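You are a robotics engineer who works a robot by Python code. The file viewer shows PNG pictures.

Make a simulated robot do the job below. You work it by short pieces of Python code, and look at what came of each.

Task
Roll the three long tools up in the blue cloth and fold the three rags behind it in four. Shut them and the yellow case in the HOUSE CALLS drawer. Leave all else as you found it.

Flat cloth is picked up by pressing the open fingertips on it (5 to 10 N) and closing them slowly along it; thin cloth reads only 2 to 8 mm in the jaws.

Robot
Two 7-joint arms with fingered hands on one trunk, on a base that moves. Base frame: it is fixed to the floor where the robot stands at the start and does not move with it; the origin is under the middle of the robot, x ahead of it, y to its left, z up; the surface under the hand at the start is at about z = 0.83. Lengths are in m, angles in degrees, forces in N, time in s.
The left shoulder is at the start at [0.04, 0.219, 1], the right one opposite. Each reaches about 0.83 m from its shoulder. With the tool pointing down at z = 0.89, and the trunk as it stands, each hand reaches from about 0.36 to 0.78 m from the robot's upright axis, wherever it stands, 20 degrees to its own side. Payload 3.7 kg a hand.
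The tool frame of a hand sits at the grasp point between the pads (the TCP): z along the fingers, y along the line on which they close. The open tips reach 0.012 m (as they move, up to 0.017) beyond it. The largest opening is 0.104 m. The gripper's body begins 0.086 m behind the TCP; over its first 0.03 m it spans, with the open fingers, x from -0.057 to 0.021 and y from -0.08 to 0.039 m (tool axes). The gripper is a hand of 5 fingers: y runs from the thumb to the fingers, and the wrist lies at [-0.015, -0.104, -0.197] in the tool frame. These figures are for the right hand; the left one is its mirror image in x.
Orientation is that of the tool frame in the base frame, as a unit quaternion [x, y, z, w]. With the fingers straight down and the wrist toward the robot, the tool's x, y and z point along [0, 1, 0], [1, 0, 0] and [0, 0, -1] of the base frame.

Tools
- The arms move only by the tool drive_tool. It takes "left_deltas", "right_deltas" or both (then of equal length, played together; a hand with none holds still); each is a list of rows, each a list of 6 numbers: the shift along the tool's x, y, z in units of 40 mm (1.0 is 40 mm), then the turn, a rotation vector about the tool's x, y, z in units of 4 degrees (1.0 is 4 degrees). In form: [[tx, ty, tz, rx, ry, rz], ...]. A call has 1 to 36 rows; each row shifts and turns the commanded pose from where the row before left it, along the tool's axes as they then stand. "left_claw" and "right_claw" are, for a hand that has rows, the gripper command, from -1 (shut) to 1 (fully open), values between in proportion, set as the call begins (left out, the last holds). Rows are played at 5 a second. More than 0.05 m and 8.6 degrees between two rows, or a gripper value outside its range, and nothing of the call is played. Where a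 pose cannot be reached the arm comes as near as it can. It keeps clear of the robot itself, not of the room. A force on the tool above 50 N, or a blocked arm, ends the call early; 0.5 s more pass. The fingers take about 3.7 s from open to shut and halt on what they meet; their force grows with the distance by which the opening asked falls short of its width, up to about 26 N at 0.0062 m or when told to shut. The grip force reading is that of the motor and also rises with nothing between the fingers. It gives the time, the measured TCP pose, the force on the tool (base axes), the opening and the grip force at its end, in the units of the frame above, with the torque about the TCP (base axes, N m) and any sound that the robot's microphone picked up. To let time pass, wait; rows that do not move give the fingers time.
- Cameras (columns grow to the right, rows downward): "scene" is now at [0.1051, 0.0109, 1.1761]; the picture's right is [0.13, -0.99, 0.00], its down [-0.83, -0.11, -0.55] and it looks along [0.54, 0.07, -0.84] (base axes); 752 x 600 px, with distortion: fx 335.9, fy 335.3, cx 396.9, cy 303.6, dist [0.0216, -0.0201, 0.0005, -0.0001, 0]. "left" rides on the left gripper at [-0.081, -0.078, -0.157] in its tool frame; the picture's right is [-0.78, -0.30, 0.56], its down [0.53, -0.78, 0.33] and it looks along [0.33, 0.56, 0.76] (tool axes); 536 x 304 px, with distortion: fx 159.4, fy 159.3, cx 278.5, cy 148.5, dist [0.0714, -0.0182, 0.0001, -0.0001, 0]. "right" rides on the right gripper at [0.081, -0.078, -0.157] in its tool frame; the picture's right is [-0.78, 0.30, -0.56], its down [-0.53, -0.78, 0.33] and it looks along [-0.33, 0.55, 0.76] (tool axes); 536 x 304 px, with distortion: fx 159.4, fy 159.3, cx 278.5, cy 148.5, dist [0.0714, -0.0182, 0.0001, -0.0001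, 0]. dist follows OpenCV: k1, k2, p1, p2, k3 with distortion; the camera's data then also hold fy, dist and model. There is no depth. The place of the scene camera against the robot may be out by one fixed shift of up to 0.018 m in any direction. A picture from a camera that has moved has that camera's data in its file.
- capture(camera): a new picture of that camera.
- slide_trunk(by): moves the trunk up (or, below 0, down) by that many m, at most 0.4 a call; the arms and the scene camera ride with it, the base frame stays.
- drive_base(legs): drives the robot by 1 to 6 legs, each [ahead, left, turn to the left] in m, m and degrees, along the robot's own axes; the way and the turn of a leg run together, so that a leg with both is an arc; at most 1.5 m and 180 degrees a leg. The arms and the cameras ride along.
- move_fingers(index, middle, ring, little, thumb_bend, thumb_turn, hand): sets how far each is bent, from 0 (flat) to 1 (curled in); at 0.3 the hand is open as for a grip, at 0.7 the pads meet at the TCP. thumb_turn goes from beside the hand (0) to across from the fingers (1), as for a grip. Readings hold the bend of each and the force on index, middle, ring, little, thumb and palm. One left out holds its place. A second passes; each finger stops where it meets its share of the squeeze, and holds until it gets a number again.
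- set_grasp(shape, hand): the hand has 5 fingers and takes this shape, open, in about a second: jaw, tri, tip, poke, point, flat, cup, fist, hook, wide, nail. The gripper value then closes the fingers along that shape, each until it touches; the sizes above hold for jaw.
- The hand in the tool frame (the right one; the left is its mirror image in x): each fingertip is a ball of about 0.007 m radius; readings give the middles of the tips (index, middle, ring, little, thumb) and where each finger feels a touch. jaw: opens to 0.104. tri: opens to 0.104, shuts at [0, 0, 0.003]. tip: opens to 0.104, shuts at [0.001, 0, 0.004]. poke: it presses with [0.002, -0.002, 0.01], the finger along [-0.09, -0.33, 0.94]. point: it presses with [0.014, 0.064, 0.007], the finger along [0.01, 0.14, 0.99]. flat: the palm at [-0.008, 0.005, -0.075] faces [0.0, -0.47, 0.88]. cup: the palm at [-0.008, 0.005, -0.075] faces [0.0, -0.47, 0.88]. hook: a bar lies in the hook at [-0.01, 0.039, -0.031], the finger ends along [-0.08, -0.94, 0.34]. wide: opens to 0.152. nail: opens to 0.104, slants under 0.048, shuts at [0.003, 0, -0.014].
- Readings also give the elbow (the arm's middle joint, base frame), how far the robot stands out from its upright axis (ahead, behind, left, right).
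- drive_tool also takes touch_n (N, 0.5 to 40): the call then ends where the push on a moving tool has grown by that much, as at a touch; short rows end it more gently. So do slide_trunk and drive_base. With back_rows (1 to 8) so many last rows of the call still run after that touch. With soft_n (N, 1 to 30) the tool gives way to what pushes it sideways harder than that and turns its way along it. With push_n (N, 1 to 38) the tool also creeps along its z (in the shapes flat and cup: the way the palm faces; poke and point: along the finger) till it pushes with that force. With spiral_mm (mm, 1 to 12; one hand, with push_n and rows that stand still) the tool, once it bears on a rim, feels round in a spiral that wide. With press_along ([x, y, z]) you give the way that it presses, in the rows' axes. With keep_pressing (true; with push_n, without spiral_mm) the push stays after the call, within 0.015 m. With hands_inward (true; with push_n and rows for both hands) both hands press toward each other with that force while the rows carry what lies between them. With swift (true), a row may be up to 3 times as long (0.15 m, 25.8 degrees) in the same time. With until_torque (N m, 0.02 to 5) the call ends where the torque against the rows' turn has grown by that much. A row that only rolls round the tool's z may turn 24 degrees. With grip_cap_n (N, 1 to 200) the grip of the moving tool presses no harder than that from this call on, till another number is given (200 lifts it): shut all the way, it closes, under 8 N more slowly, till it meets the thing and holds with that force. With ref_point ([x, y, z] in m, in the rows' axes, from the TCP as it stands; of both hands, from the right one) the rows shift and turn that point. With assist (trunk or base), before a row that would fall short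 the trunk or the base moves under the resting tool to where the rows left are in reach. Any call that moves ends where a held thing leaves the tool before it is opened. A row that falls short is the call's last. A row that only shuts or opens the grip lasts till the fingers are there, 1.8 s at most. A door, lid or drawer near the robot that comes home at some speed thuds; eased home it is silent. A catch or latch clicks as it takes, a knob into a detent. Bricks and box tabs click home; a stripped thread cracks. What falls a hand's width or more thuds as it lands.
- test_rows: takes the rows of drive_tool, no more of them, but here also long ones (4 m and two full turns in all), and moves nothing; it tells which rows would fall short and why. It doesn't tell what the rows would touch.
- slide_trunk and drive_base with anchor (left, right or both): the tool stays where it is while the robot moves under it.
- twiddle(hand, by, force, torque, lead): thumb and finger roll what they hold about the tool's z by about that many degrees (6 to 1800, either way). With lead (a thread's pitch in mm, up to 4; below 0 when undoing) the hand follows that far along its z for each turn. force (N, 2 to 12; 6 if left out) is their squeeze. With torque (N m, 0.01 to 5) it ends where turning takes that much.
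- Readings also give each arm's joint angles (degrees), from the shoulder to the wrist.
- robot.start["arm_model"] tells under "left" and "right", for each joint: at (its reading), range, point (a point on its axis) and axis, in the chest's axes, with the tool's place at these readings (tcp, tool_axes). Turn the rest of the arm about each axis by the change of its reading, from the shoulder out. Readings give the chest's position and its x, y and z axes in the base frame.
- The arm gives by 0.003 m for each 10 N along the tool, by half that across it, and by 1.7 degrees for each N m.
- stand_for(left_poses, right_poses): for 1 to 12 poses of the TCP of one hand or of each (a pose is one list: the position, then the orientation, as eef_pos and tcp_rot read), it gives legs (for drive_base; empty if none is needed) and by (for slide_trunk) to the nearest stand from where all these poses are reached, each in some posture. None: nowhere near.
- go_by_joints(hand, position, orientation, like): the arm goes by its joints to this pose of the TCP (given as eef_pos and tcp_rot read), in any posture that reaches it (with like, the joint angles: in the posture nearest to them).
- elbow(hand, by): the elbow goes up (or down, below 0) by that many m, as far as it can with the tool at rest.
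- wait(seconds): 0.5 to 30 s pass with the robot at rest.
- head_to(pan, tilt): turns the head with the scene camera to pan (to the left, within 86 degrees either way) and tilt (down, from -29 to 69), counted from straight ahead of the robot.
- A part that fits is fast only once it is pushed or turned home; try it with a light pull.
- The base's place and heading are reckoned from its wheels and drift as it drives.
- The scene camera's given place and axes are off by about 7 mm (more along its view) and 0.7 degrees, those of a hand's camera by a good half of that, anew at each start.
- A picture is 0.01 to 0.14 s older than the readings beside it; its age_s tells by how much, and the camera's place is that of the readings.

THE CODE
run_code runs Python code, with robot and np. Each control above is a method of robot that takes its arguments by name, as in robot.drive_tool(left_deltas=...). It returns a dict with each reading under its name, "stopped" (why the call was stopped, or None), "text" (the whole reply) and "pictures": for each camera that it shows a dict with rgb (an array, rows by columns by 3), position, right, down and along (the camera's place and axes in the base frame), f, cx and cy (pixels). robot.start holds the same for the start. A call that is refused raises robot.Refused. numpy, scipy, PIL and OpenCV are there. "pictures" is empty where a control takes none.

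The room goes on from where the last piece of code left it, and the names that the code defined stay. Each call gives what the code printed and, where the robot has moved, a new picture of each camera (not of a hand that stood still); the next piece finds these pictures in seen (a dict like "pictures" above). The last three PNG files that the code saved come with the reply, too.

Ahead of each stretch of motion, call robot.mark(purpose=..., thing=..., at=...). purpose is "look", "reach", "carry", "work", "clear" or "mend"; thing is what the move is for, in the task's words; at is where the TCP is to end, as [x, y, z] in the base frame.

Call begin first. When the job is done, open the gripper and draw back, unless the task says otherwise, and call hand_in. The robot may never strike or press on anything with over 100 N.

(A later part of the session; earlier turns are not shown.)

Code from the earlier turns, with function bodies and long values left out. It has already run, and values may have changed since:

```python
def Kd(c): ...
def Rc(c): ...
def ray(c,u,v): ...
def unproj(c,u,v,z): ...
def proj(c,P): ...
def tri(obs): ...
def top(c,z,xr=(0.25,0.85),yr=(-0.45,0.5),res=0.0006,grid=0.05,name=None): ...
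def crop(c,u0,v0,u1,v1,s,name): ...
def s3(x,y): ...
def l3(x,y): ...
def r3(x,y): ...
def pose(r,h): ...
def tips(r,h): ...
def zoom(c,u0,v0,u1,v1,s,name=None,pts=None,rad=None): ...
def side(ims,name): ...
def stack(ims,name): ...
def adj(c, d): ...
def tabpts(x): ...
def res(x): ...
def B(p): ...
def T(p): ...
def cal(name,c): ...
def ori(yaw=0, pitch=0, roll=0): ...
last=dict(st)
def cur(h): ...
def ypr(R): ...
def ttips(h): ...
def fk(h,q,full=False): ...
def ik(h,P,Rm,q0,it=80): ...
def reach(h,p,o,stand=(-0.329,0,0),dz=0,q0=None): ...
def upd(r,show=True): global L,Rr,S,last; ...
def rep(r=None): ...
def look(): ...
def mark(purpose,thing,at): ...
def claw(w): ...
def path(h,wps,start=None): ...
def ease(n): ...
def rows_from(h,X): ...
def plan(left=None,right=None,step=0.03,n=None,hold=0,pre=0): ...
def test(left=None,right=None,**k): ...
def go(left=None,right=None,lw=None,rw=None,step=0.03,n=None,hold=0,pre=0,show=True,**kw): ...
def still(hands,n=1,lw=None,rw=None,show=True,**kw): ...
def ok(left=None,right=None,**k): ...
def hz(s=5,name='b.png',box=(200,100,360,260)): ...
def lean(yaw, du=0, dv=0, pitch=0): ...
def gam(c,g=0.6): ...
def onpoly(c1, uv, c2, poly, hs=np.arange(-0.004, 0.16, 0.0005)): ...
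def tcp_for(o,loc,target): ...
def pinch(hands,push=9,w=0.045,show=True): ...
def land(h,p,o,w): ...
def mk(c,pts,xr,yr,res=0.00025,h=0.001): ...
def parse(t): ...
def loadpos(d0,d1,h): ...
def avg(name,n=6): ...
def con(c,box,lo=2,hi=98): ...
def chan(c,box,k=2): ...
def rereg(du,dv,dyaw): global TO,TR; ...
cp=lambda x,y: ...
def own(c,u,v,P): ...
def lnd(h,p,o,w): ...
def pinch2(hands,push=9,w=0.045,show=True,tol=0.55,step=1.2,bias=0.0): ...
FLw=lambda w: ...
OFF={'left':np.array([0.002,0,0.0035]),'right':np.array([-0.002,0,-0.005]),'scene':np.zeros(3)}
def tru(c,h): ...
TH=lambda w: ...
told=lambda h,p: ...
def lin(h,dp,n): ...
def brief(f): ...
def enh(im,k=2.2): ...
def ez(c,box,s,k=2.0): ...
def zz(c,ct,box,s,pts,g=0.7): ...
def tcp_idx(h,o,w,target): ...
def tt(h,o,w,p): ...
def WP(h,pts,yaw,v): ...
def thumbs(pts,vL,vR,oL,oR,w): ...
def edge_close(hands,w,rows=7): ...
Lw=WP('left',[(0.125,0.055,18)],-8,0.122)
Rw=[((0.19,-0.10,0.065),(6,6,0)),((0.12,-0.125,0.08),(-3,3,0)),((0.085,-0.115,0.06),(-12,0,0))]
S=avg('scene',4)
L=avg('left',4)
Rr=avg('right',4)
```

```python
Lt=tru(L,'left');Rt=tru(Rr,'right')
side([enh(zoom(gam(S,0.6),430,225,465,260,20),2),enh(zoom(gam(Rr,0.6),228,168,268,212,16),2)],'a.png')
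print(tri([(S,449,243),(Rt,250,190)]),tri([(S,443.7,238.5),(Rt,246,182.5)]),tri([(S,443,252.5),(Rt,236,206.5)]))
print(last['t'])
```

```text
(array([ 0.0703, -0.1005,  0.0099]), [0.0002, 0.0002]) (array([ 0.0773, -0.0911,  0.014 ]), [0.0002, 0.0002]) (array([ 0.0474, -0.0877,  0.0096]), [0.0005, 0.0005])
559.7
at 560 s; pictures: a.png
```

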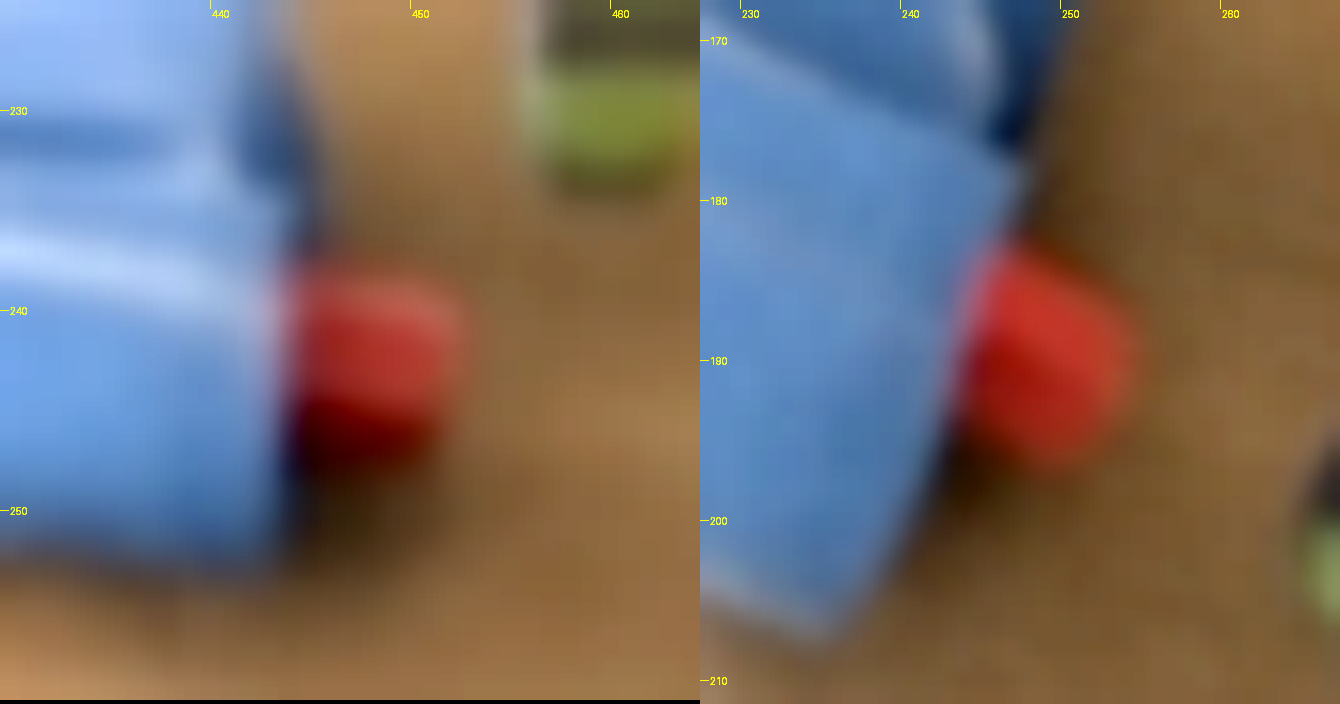

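```python
mark('mend','red tool',(0.0725,-0.099,0.0185))
r=robot.set_grasp(shape='tip',hand='right');upd(r,False)
go(None,[((0.0725,-0.0995,0.04),(-14,0,0)),((0.0725,-0.0995,0.019),(-14,0,0))],rw=0.036,step=0.004,hold=1,grip_cap_n=10)
print(ttips('right')+OFF['right'])
still(['right'],n=6,rw=0.0,grip_cap_n=10)
print(ttips('right')+OFF['right'])
S=avg('scene',2);Rr=avg('right',2)
side([ez(S,(400,180,500,280),7,1.5),ez(Rr,(200,120,340,240),6,1.5)],'b.png')
```

```text
t564.4 L [0.1236 0.1221 0.0509] [-8.  18.3  0.1] F [0.  0.5 0.4] w 0.0 g 25.8 ff [0.0, 0.0, 0.0, 0.1, 0.0, 0.0] q [ 61  37 -62 105  26 -70  54]
 t564.4 R [ 0.0727 -0.0992  0.019 ] [-13.6   0.1  -0.2] F [ 0.3 -0.2  0.1] w 0.0354 g 0.1 ff [0.0, 0.0, 0.0, 0.0, 0.0, 0.1] q [ 63  25 -63 101  31 -99  71]
   right joints allow a turn about the tool's z of : [120.0, -170.0]
[[ 0.0953 -0.1054  0.0098]
 [ 0.065  -0.1068  0.061 ]
 [ 0.0573 -0.121   0.0688]
 [ 0.0542 -0.1324  0.0756]
 [ 0.0455 -0.0934  0.0109]]
 t567.0 L [0.1236 0.1221 0.0509] [-8.  18.3  0.1] F [-0.   0.6  0.4] w 0.0 g 26.3 ff [0.1, 0.0, 0.0, 0.1, 0.0, 0.0] q [ 61  37 -62 105  26 -70  54]
 t567.0 R [ 0.0725 -0.0995  0.0188] [-13.6   0.1  -0.2] F [ 0.3 -0.2  0.1] w 0.0111 g 10.1 ff [9.1, 0.0, 0.0, 0.0, 8.9, 0.0] q [ 63  25 -63 101  31 -99  71]
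   left_mean force : [0.11, 0.61, 0.43]
   right_mean force : [0.27, -0.33, 0.17]
   right_touch : [[0.0016, 0.0085, 0.0054], None, None, None, [0.0, -0.0069, 0.0036]]
   right joints allow a turn about the tool's z of : [120.0, -170.0]
[[ 0.0821 -0.1021  0.0094]
 [ 0.0649 -0.1078  0.0718]
 [ 0.0585 -0.1222  0.0794]
 [ 0.0558 -0.1337  0.0838]
 [ 0.0592 -0.0965  0.0104]]
at 567 s; pictures: scene, right, b.png
```

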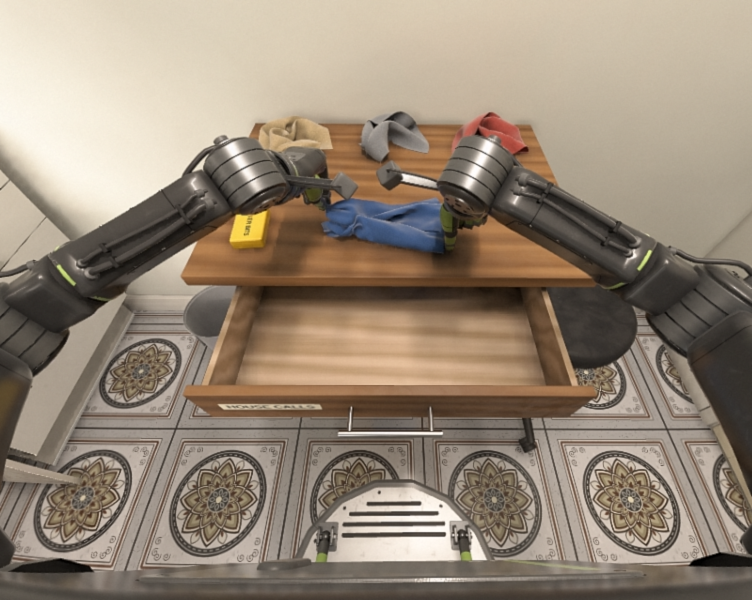

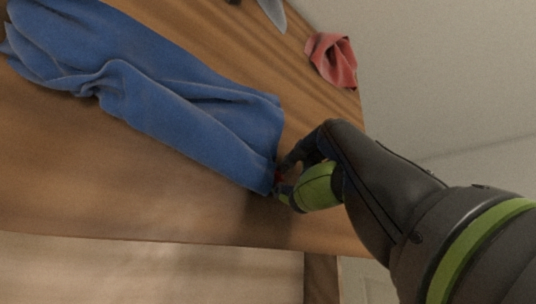

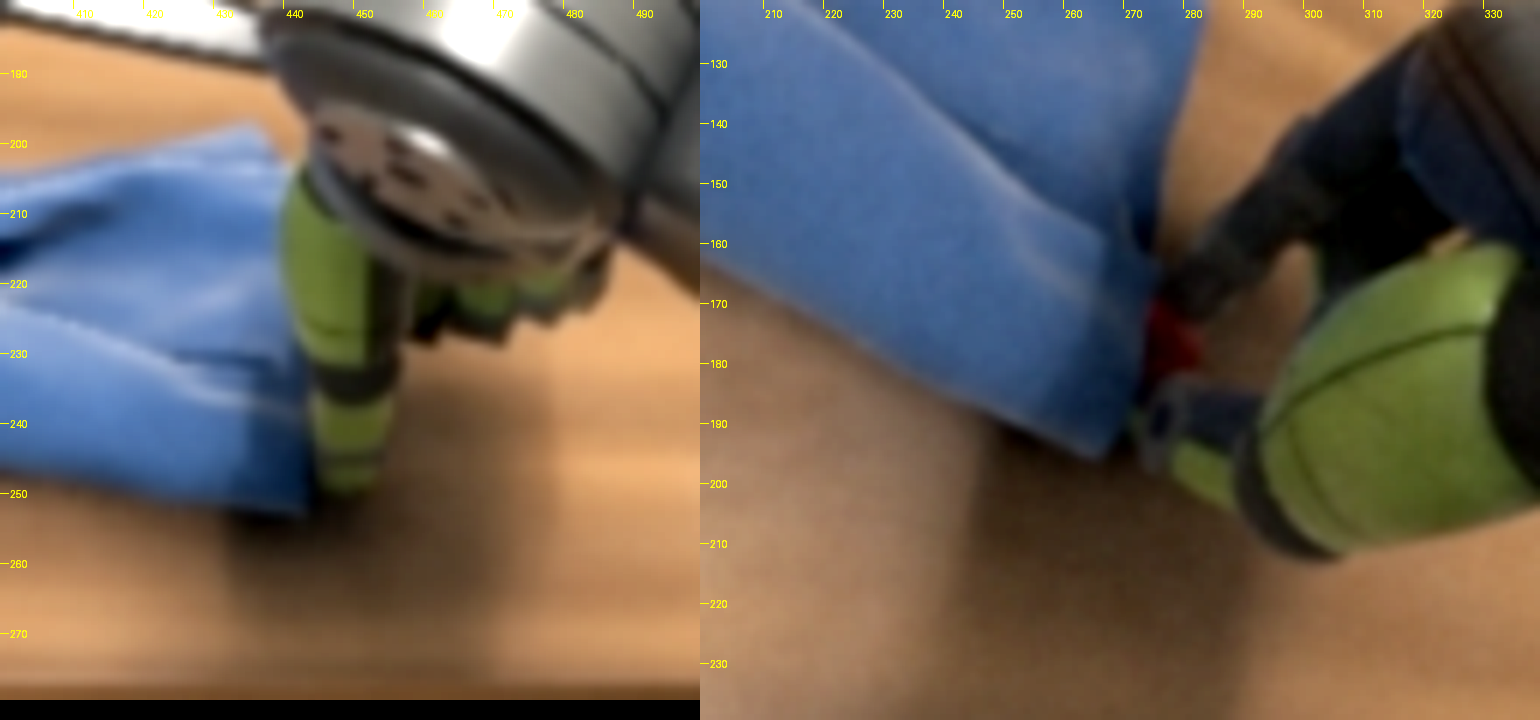

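```python
Rw=[((0.058,-0.16,0.0205),(-12,0,0))]
mark('mend','red tool',Rw[-1][0])
go(None,Rw,step=0.007,hold=2,touch_n=5)
S=avg('scene',3);L=avg('left',3);Rr=avg('right',3)
ez(S,(300,170,520,280),7,1.5).save('a.png')
side([ez(L,(260,20,536,270),3,1.5),ez(Rr,(20,20,320,270),3,1.5)],'b.png')
```

```text
t570.6 L [0.1236 0.1217 0.0509] [-8.2 18.4  0.1] F [0.  0.3 0.3] w 0.0 g 25.8 ff [0.0, 0.0, 0.0, 0.1, 0.1, 0.1] q [ 61  37 -61 105  26 -70  54]
 t570.6 R [ 0.0581 -0.1598  0.0195] [-12.1  -0.1   0.3] F [0.3 0.4 0. ] w 0.0111 g 10.0 ff [9.0, 0.0, 0.0, 0.0, 8.9, 0.0] q [ 61  37 -60 109  35 -95  68]
   left_mean force : [0.05, 0.29, 0.18]
   right_mean force : [0.38, 0.3, -0.02]
   right_touch : [[0.0007, 0.0082, 0.0049], None, None, None, [0.0017, -0.0071, 0.0039]]
   right joints allow a turn about the tool's z of : [120.0, -210.0]
at 571 s; pictures: scene, right, a.png, b.png
```

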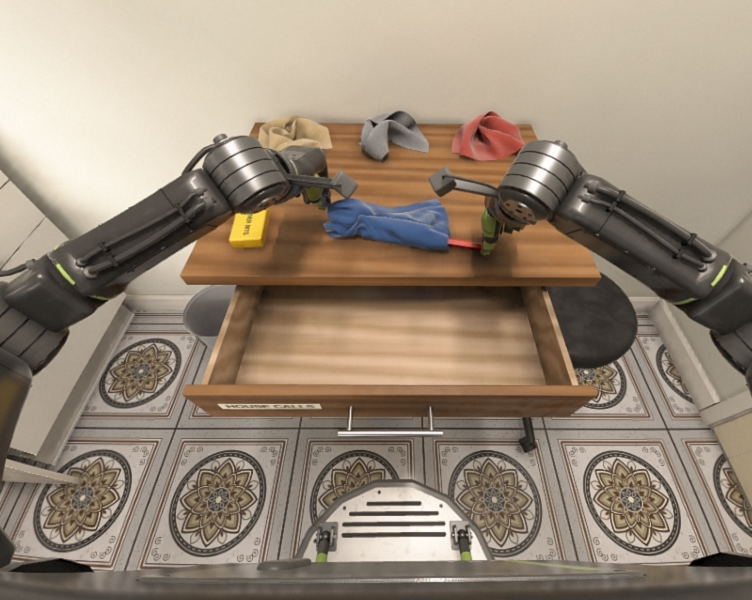

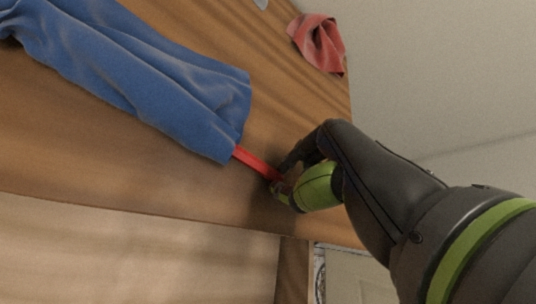

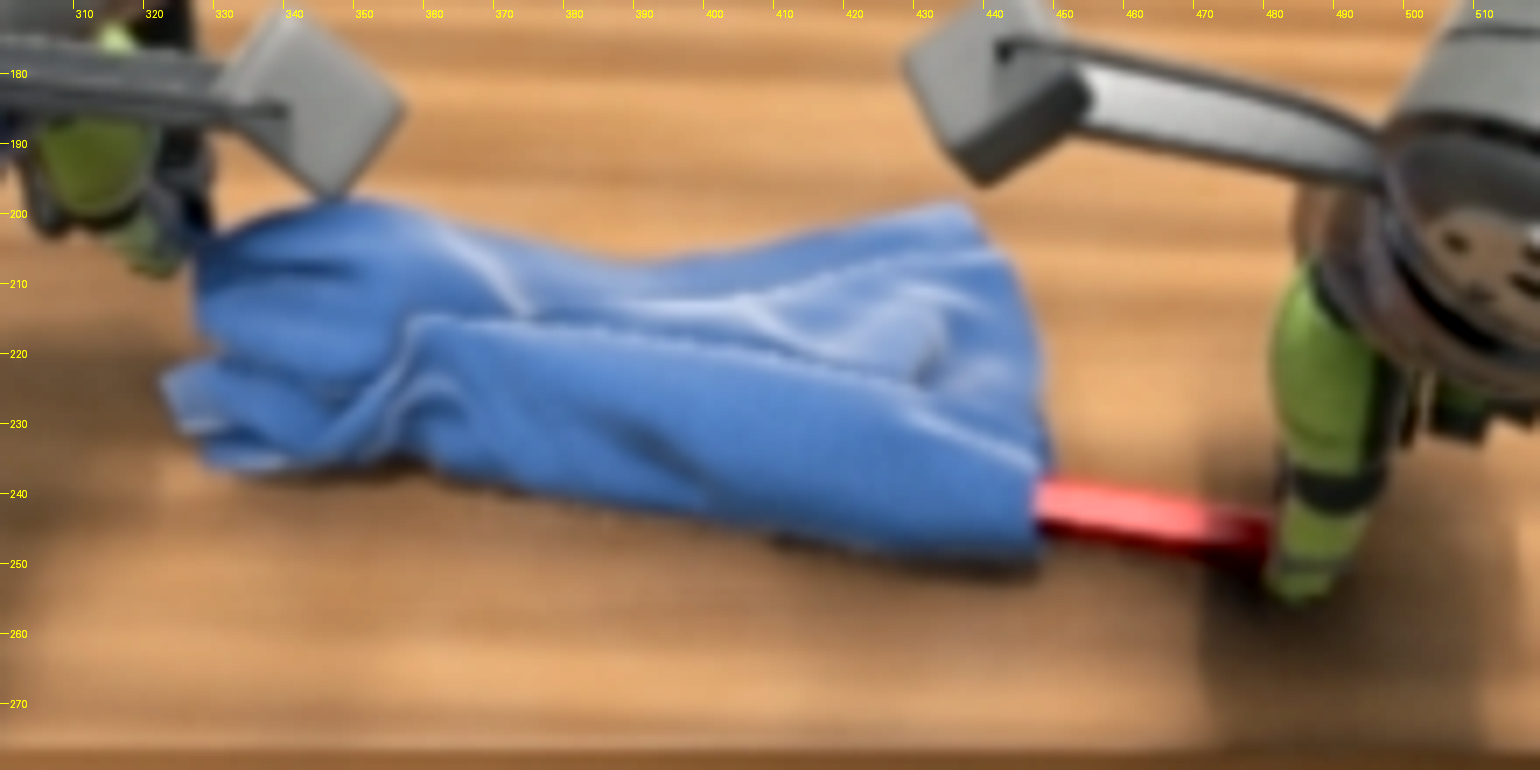

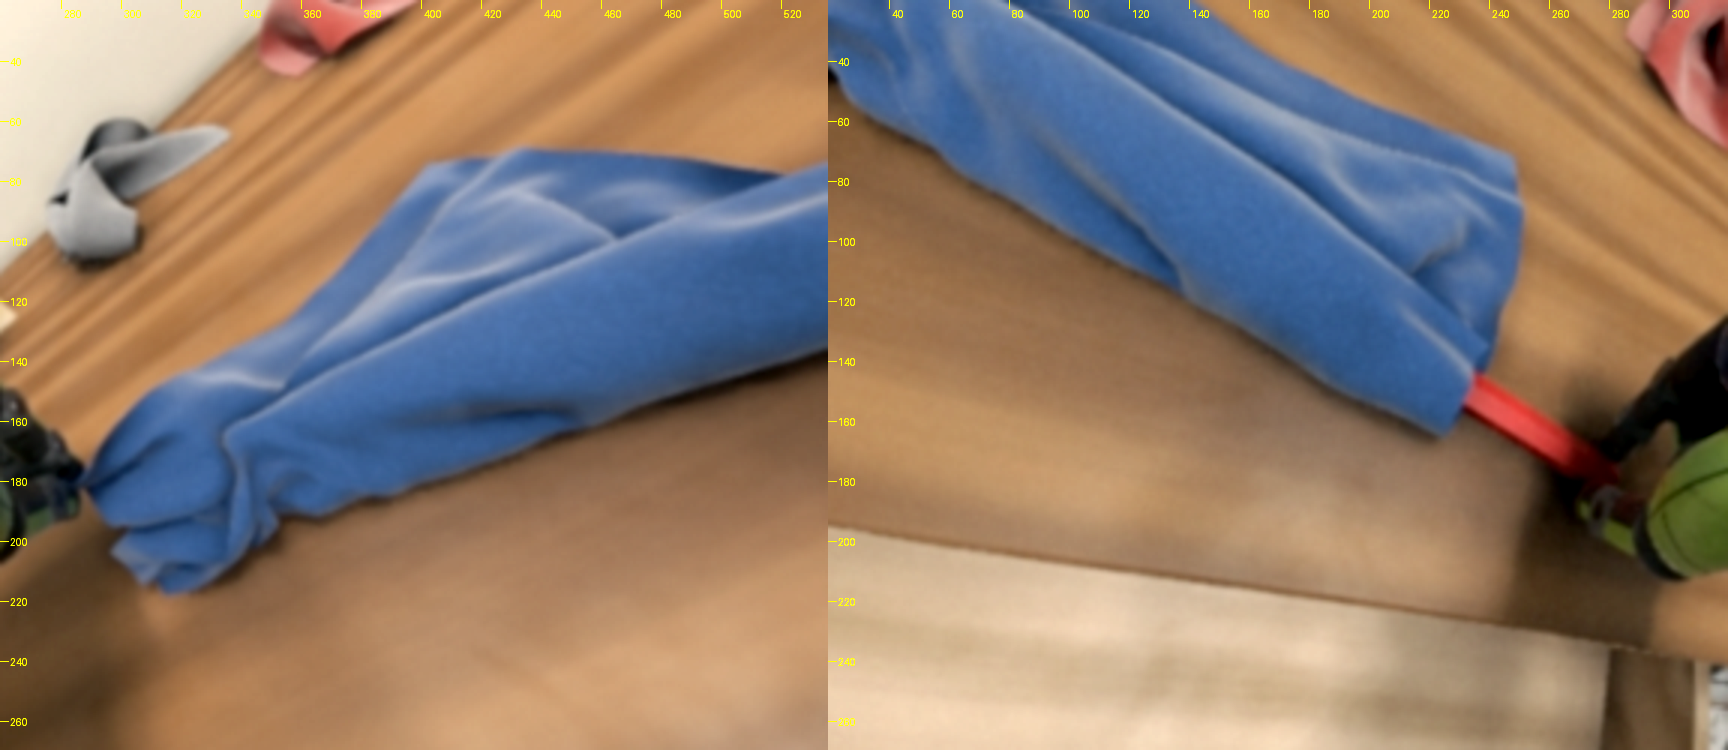

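```python
Rw=[((0.052,-0.21,0.0205),(-8,0,0)),((0.055,-0.265,0.020),(-3,0,0))]
mark('mend','red tool',Rw[-1][0])
go(None,Rw,step=0.007,hold=2,touch_n=4)
S=avg('scene',3);L=avg('left',3);Rr=avg('right',3)
ez(S,(300,170,570,280),6,1.5).save('a.png')
side([ez(L,(260,20,536,270),3,1.5),ez(Rr,(0,0,320,250),3,1.5)],'b.png')
```

```text
t576.7 L [0.1236 0.1213 0.051 ] [-8.2 18.4  0.1] F [0.  0.5 0.1] w 0.0 g 25.7 ff [0.0, 0.0, 0.0, 0.1, 0.1, 0.0] q [ 61  37 -62 105  26 -70  54]
 t576.7 R [ 0.0548 -0.2647  0.0201] [-3.2 -0.1  0.1] F [ 0.1 -0.3 -0.4] w 0.0108 g 9.9 ff [8.8, 0.0, 0.0, 0.0, 9.0, 0.1] q [ 57  55 -54 110  47 -78  50]
   left_mean force : [0.13, 0.47, 0.09]
   right_mean force : [0.26, -0.15, 0.05]
   right_touch : [[0.0006, 0.008, 0.0057], None, None, None, [-0.0005, -0.0066, 0.0037]]
   right joints allow a turn about the tool's z of : [140.0, -190.0]
at 577 s; pictures: scene, right, a.png, b.png
```

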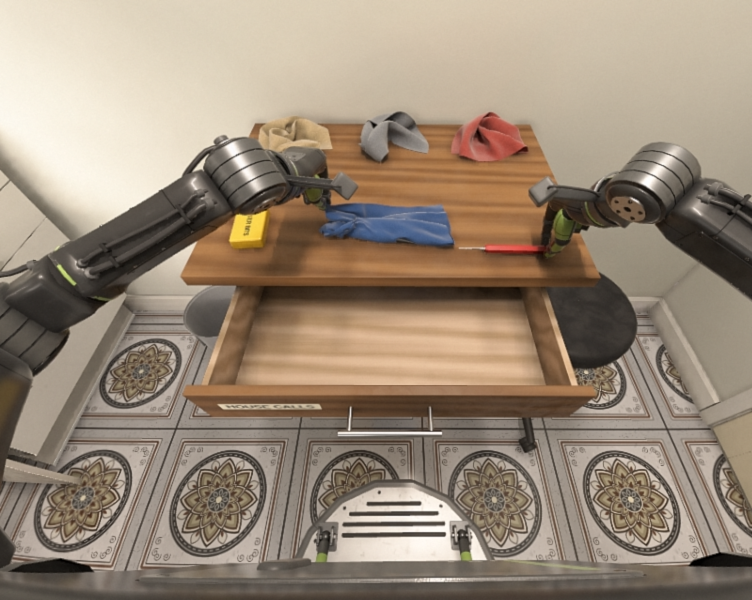

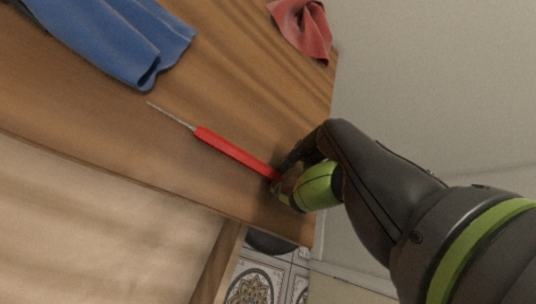

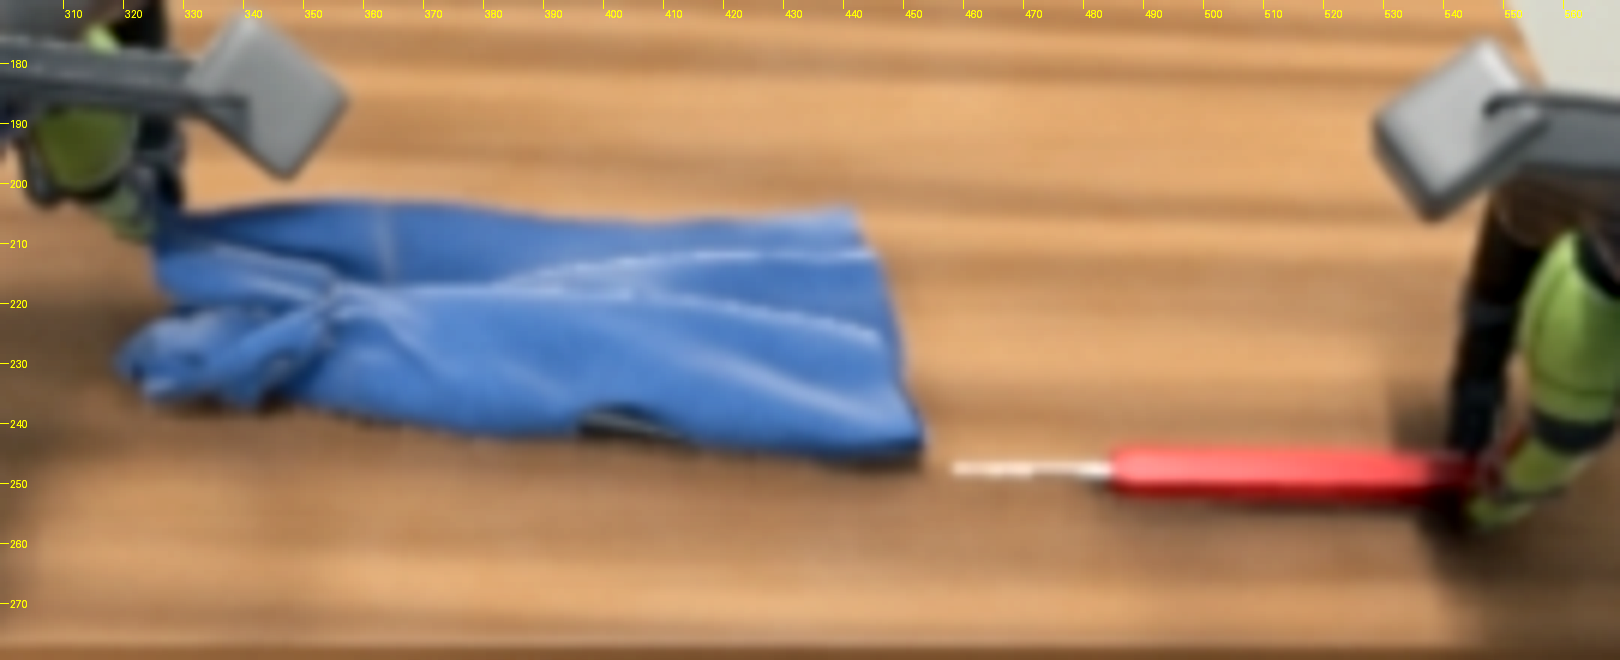

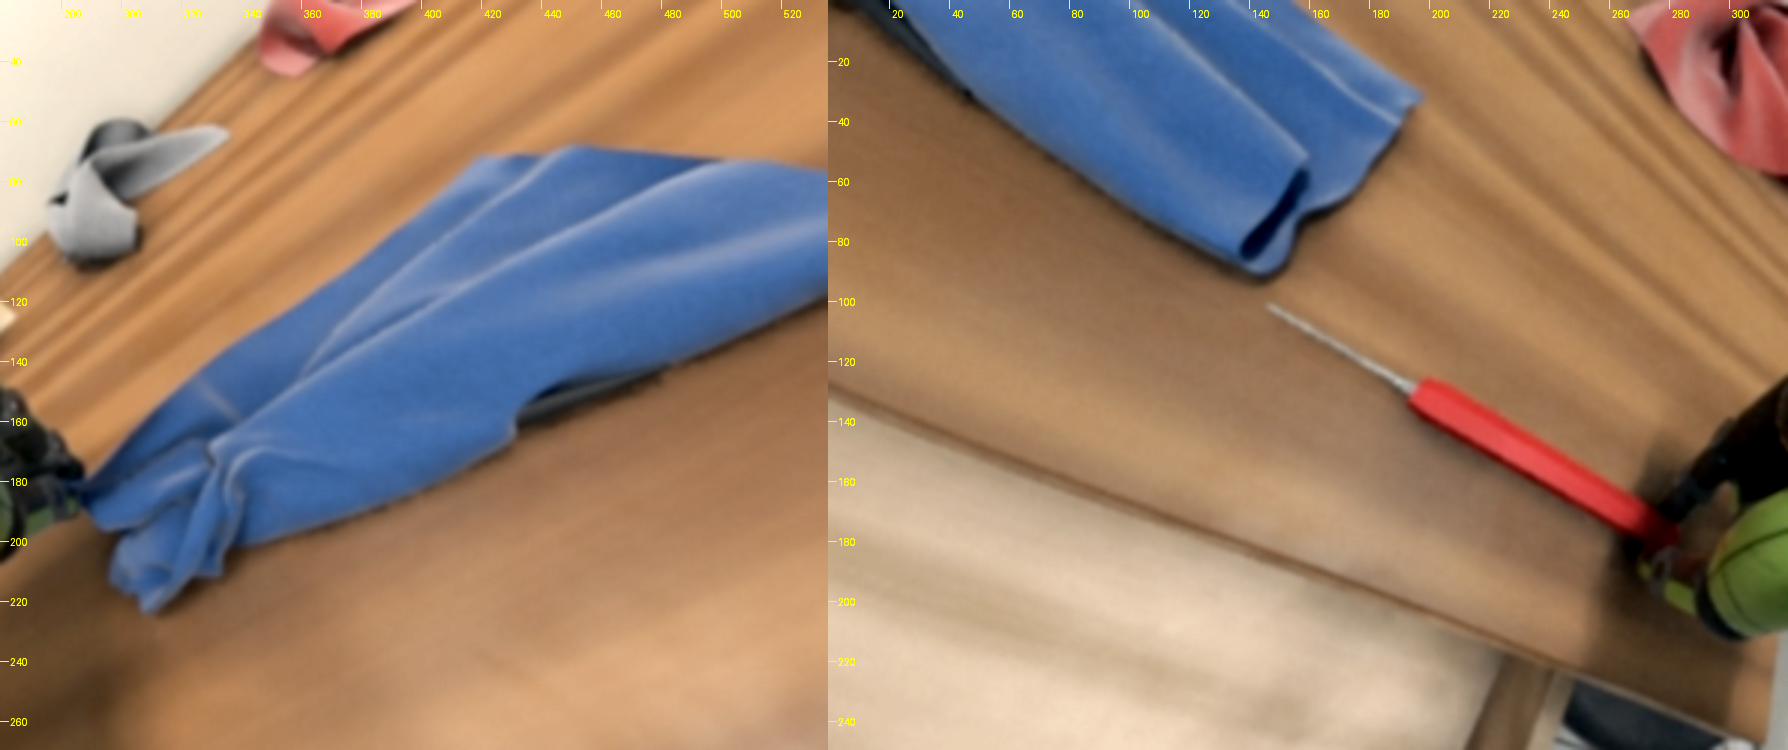

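```python
Lt=tru(L,'left');Rt=tru(Rr,'right')
print('B_R',tri([(S,445,225.5),(Rt,159.5,52)]),'foldR',tri([(S,453,243),(Rt,143,91)]),'A_R',tri([(S,441.5,204),(Rt,197.5,32.5),(Lt,418,72)]))
print('shaft',tri([(S,396.5,240),(Lt,432,158)]),tri([(S,413,242.5),(Lt,480,144.5),(Rt,47,31)]),'snag',tri([(S,355,218),(Lt,331,169)]))
side([enh(zoom(gam(L,0.6),280,140,380,230,10),2.5),enh(zoom(gam(S,0.6),315,200,375,245,14),2.5)],'a.png')
mark('mend','red tool',(0.065,-0.295,0.018))
go(None,[((0.065,-0.295,0.0185),(0,0,0))],step=0.012,show=False)
still(['right'],n=4,rw=0.04,show=False)
go(None,[((0.067,-0.29,0.05),(0,0,0)),((0.09,-0.2,0.07),(3,0,0)),((0.10,-0.115,0.06),(5,0,0))],step=0.025,hold=1,rw=0.05)
S=avg('scene',3);L=avg('left',3);Rr=avg('right',3)
side([ez(S,(400,180,500,280),7,1.5),ez(Rr,(160,80,320,240),5,1.5)],'b.png')
```

```text
B_R (array([ 0.1133, -0.0978,  0.0121]), [0.0002, 0.0002]) foldR (array([ 0.0702, -0.1095,  0.0079]), [0.0015, 0.0015]) A_R (array([ 0.1897, -0.0988, -0.0009]), [0.0008, 0.0014, 0.0008])
shaft (array([ 0.0794, -0.0093,  0.0085]), [0.0009, 0.0009]) (array([ 0.0744, -0.0398,  0.0045]), [0.0022, 0.0023, 0.0015]) snag (array([0.1209, 0.0659, 0.0222]), [0.0009, 0.0009])
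 t582.6 L [0.1231 0.1223 0.0508] [-8.1 17.9  0.1] F [-0.   0.8  0. ] w 0.0 g 26.4 ff [0.0, 0.1, 0.0, 0.0, 0.0, 0.1] q [ 61  37 -61 105  27 -70  54]
 t582.6 R [ 0.0996 -0.1143  0.0601] [ 5.  -0.2 -0.1] F [ 0.3 -0.4  0.2] w 0.0486 g 0.1 ff [0.0, 0.0, 0.0, 0.0, 0.1, 0.0] q [ 69  30 -60  97  44 -87  49]
   right joints allow a turn about the tool's z of : [120.0, -120.0]
at 583 s; pictures: scene, right, a.png, b.png
```

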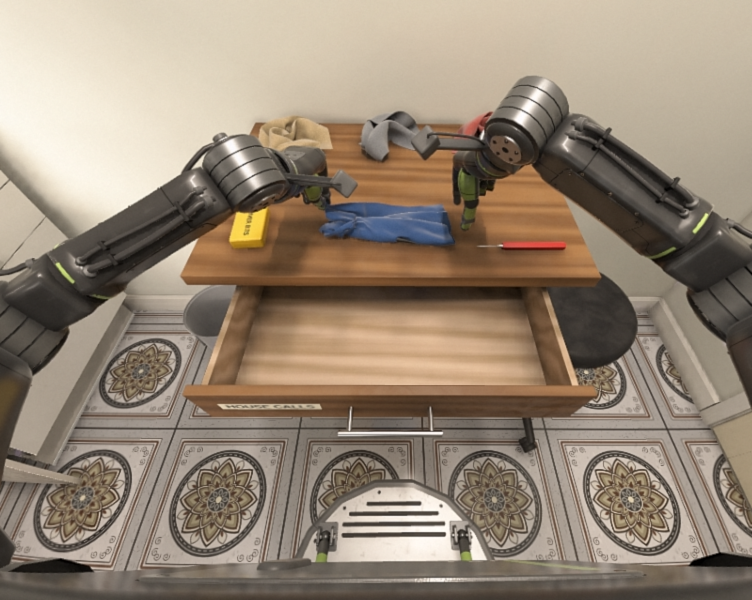

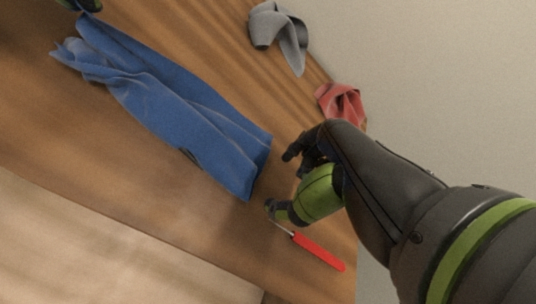

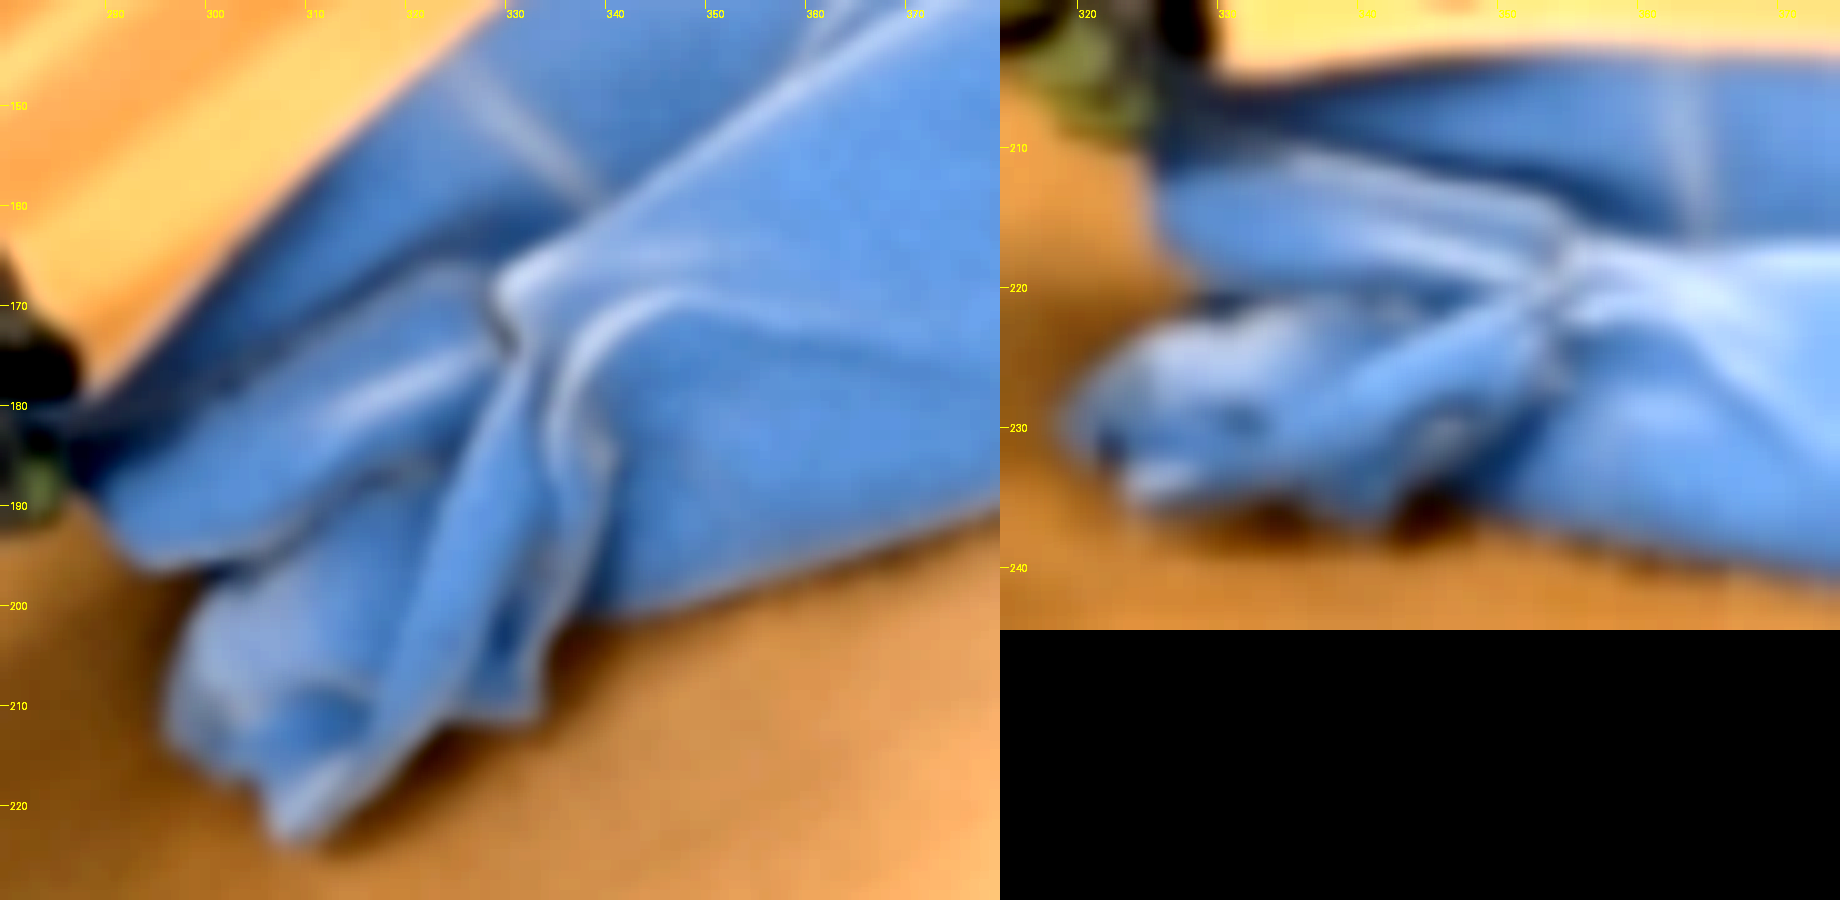

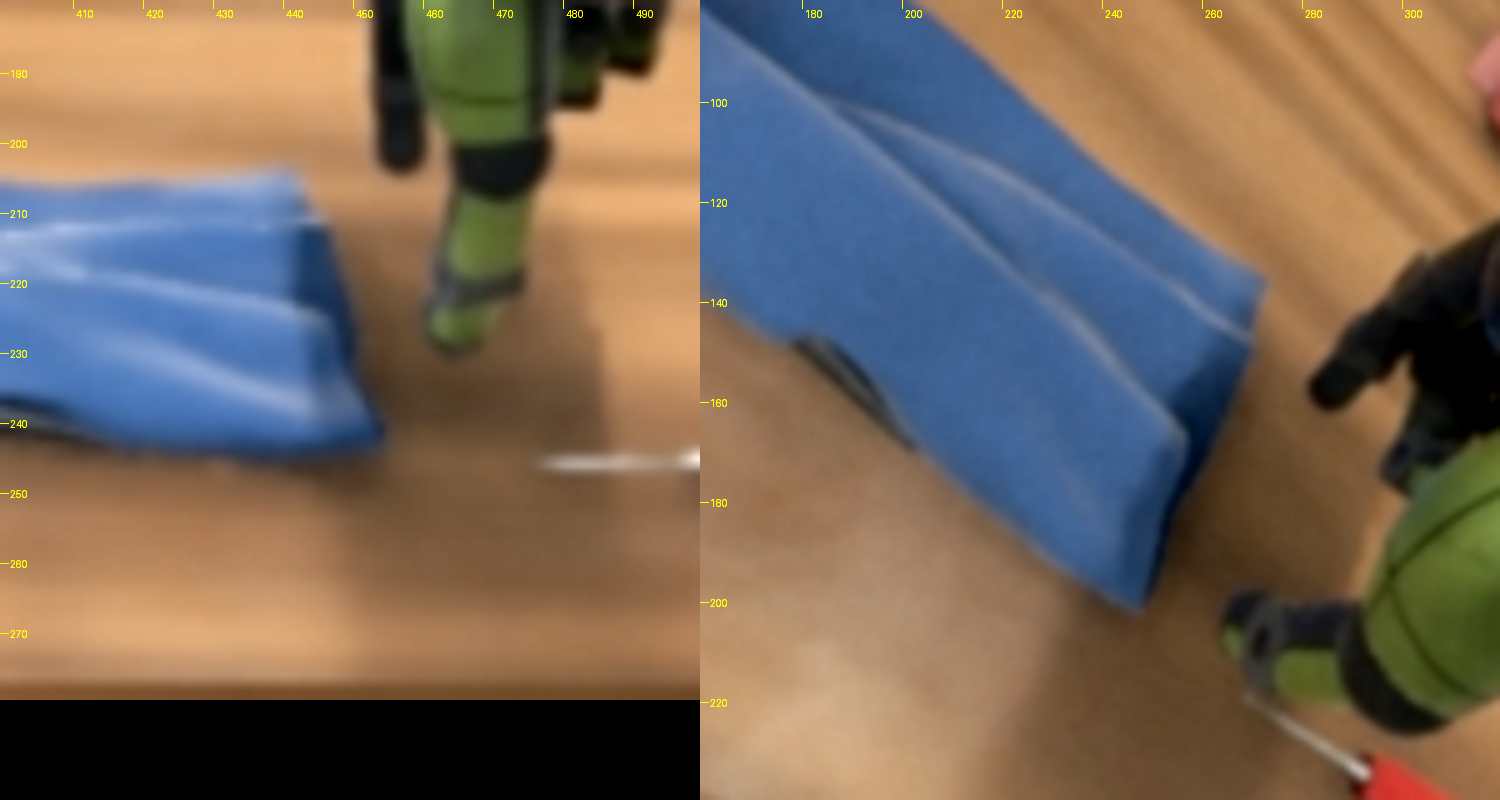

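```python
mark('mend','blue cloth',(0.104,-0.088,0.022))
r=robot.set_grasp(shape='jaw',hand='right');upd(r,False)
o=(0,-8,0);w=0.04
p=tcp_idx('right',o,w,(0.130,-0.080,0.0105))
print(p,lnd('right',p+OFF['right'],o,w))
go(None,[(p+[0.0,0,0.018],o),(p,o)],rw=w,step=0.005,hold=1,grip_cap_n=200)
print(ttips('right')+OFF['right'])
Rr1=avg('right',2)
rr=[[0,-0.008/0.04/7,0,0,0,0]]*7+[[0.]*6]*3
r=robot.drive_tool(right_deltas=rr,right_claw=-1.);upd(r)
S=avg('scene',3);L=avg('left',3);Rr=avg('right',3)
side([ez(Rr1,(200,110,340,240),6,1.5),ez(Rr,(200,110,340,240),6,1.5)],'b.png')
side([ez(S,(400,180,500,280),7,1.5),ez(L,(380,20,536,160),5,1.5)],'a.png')
```

```text
[ 0.1058 -0.0862  0.0232] [[ 0.13   -0.08    0.0105]
 [ 0.13   -0.0976  0.0105]
 [ 0.1311 -0.1142  0.0144]
 [ 0.0762 -0.0862  0.0191]]
 t587.9 L [0.1231 0.1225 0.0507] [-8.1 17.9 -0. ] F [-0.   0.8 -0.1] w 0.0 g 25.5 ff [0.1, 0.0, 0.0, 0.0, 0.0, 0.0] q [ 61  37 -61 105  27 -70  54]
 t587.9 R [ 0.1062 -0.0868  0.0231] [ 0.2 -7.8 -0.2] F [ 0.1 -0.2  0. ] w 0.0389 g 0.0 ff [0.1, 0.1, 0.0, 0.0, 0.0, 0.0] q [ 69  23 -62  86  45 -89  52]
   right joints allow a turn about the tool's z of : [90.0, -100.0]
[[ 0.131  -0.0806  0.0103]
 [ 0.1309 -0.0975  0.0109]
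 [ 0.1327 -0.1141  0.0138]
 [ 0.1356 -0.1298  0.026 ]
 [ 0.0755 -0.0869  0.0195]]
 t590.4 L [0.1231 0.1225 0.0507] [-8.1 17.9 -0. ] F [-0.   0.8  0. ] w 0.0 g 26.2 ff [0.0, 0.1, 0.0, 0.0, 0.0, 0.0] q [ 61  37 -61 105  27 -70  54]
 t590.4 R [ 0.0986 -0.0871  0.0246] [ 0.2 -7.8 -0.2] F [-0.3 -1.2  0. ] w 0.0 g 25.7 ff [0.0, 0.1, 0.0, 0.0, 0.1, 0.0] q [ 69  23 -62  88  45 -90  53]
   left_mean force : [0.15, 0.85, -0.03]
   right_mean force : [0.1, -0.29, 0.02]
   right joints allow a turn about the tool's z of : [100.0, -110.0]
at 591 s; pictures: scene, right, b.png, a.png
```

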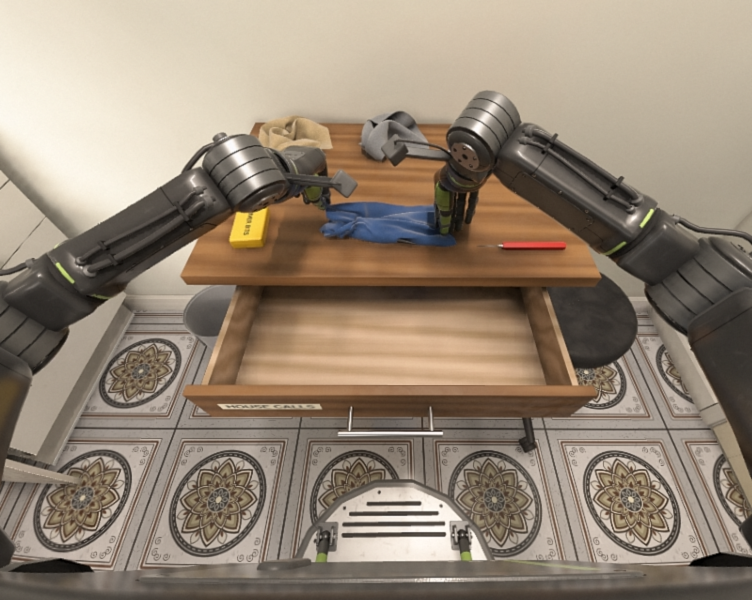

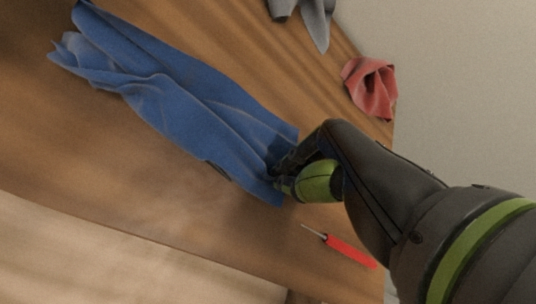

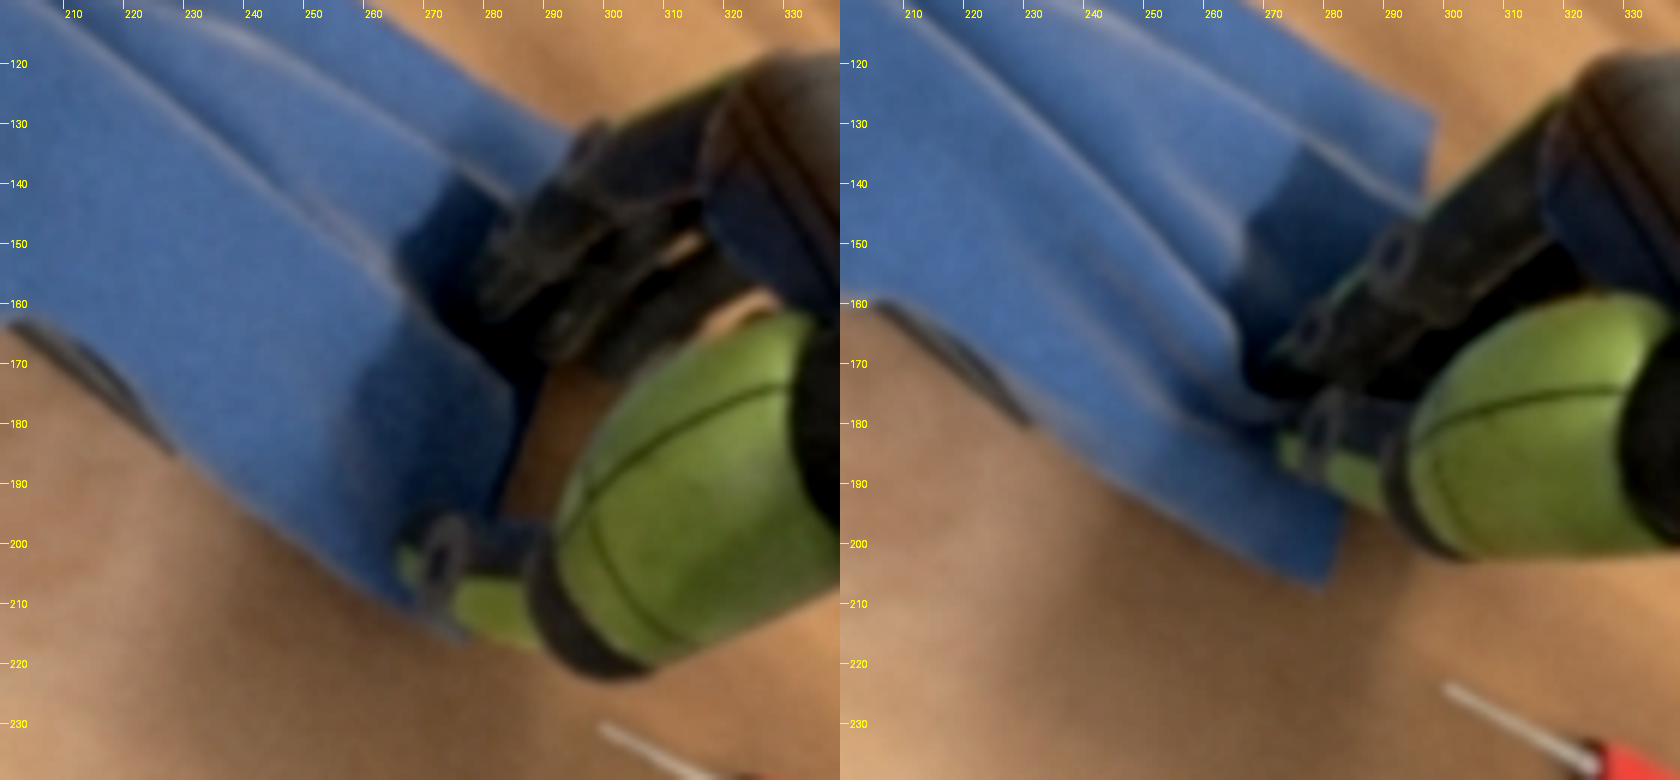

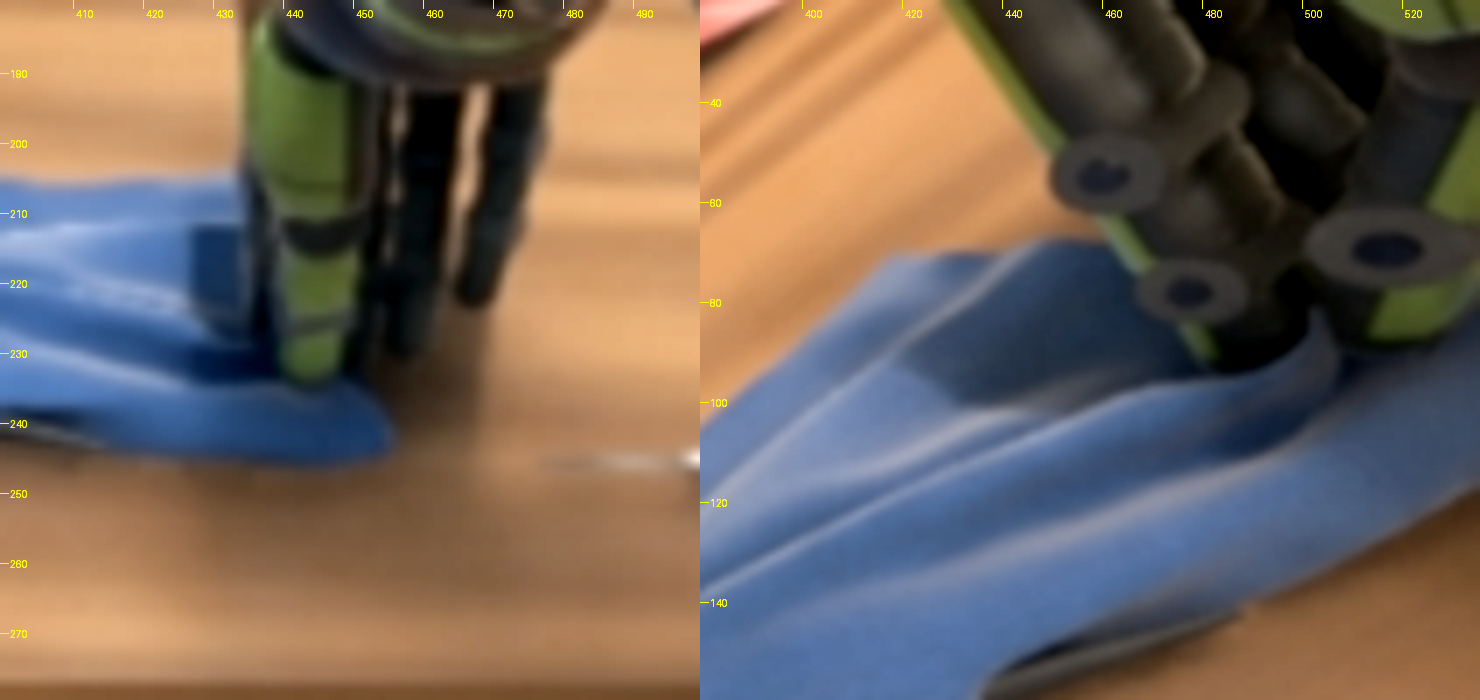

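```python
Rw=[((0.085,-0.088,0.045),(3,0,0)),((0.055,-0.092,0.05),(8,8,0)),((0.035,-0.105,0.048),(10,10,0))]
Lw=[((0.135,0.122,0.048),(-8,15,0)),((0.15,0.126,0.045),(-10,12,0))]
mark('mend','blue cloth',Rw[-1][0])
go(Lw,Rw,step=0.005,hold=2,touch_n=4.5)
S=avg('scene',3);L=avg('left',3);Rr=avg('right',3)
ez(S,(300,170,500,280),7,1.5).save('a.png')
side([ez(L,(260,40,536,290),3,1.5),ez(Rr,(40,0,340,250),3,1.5)],'b.png')
```

```text
t595.9 L [0.1507 0.1251 0.0458] [-9.9 12.1  0. ] F [-0.8 -1.3  0.2] w 0.0 g 25.9 ff [0.0, 0.1, 0.0, 0.0, 0.0, 0.0] q [ 65  33 -61  94  36 -68  45]
 t595.9 R [ 0.0352 -0.1048  0.0479] [ 9.9 10.1  0.1] F [ 1.2  1.2 -0.2] w 0.0 g 25.9 ff [0.0, 0.0, 0.1, 0.0, 0.1, 0.0] q [ 62  39 -62 120  34 -84  59]
   left_mean force : [-1.19, -1.12, 0.05]
   right_mean force : [1.53, 1.47, 0.02]
   left joints allow a turn about the tool's z of : [110.0, -130.0]
   right joints allow a turn about the tool's z of : [110.0, -220.0]
at 596 s; pictures: scene, right, left, a.png, b.png
```

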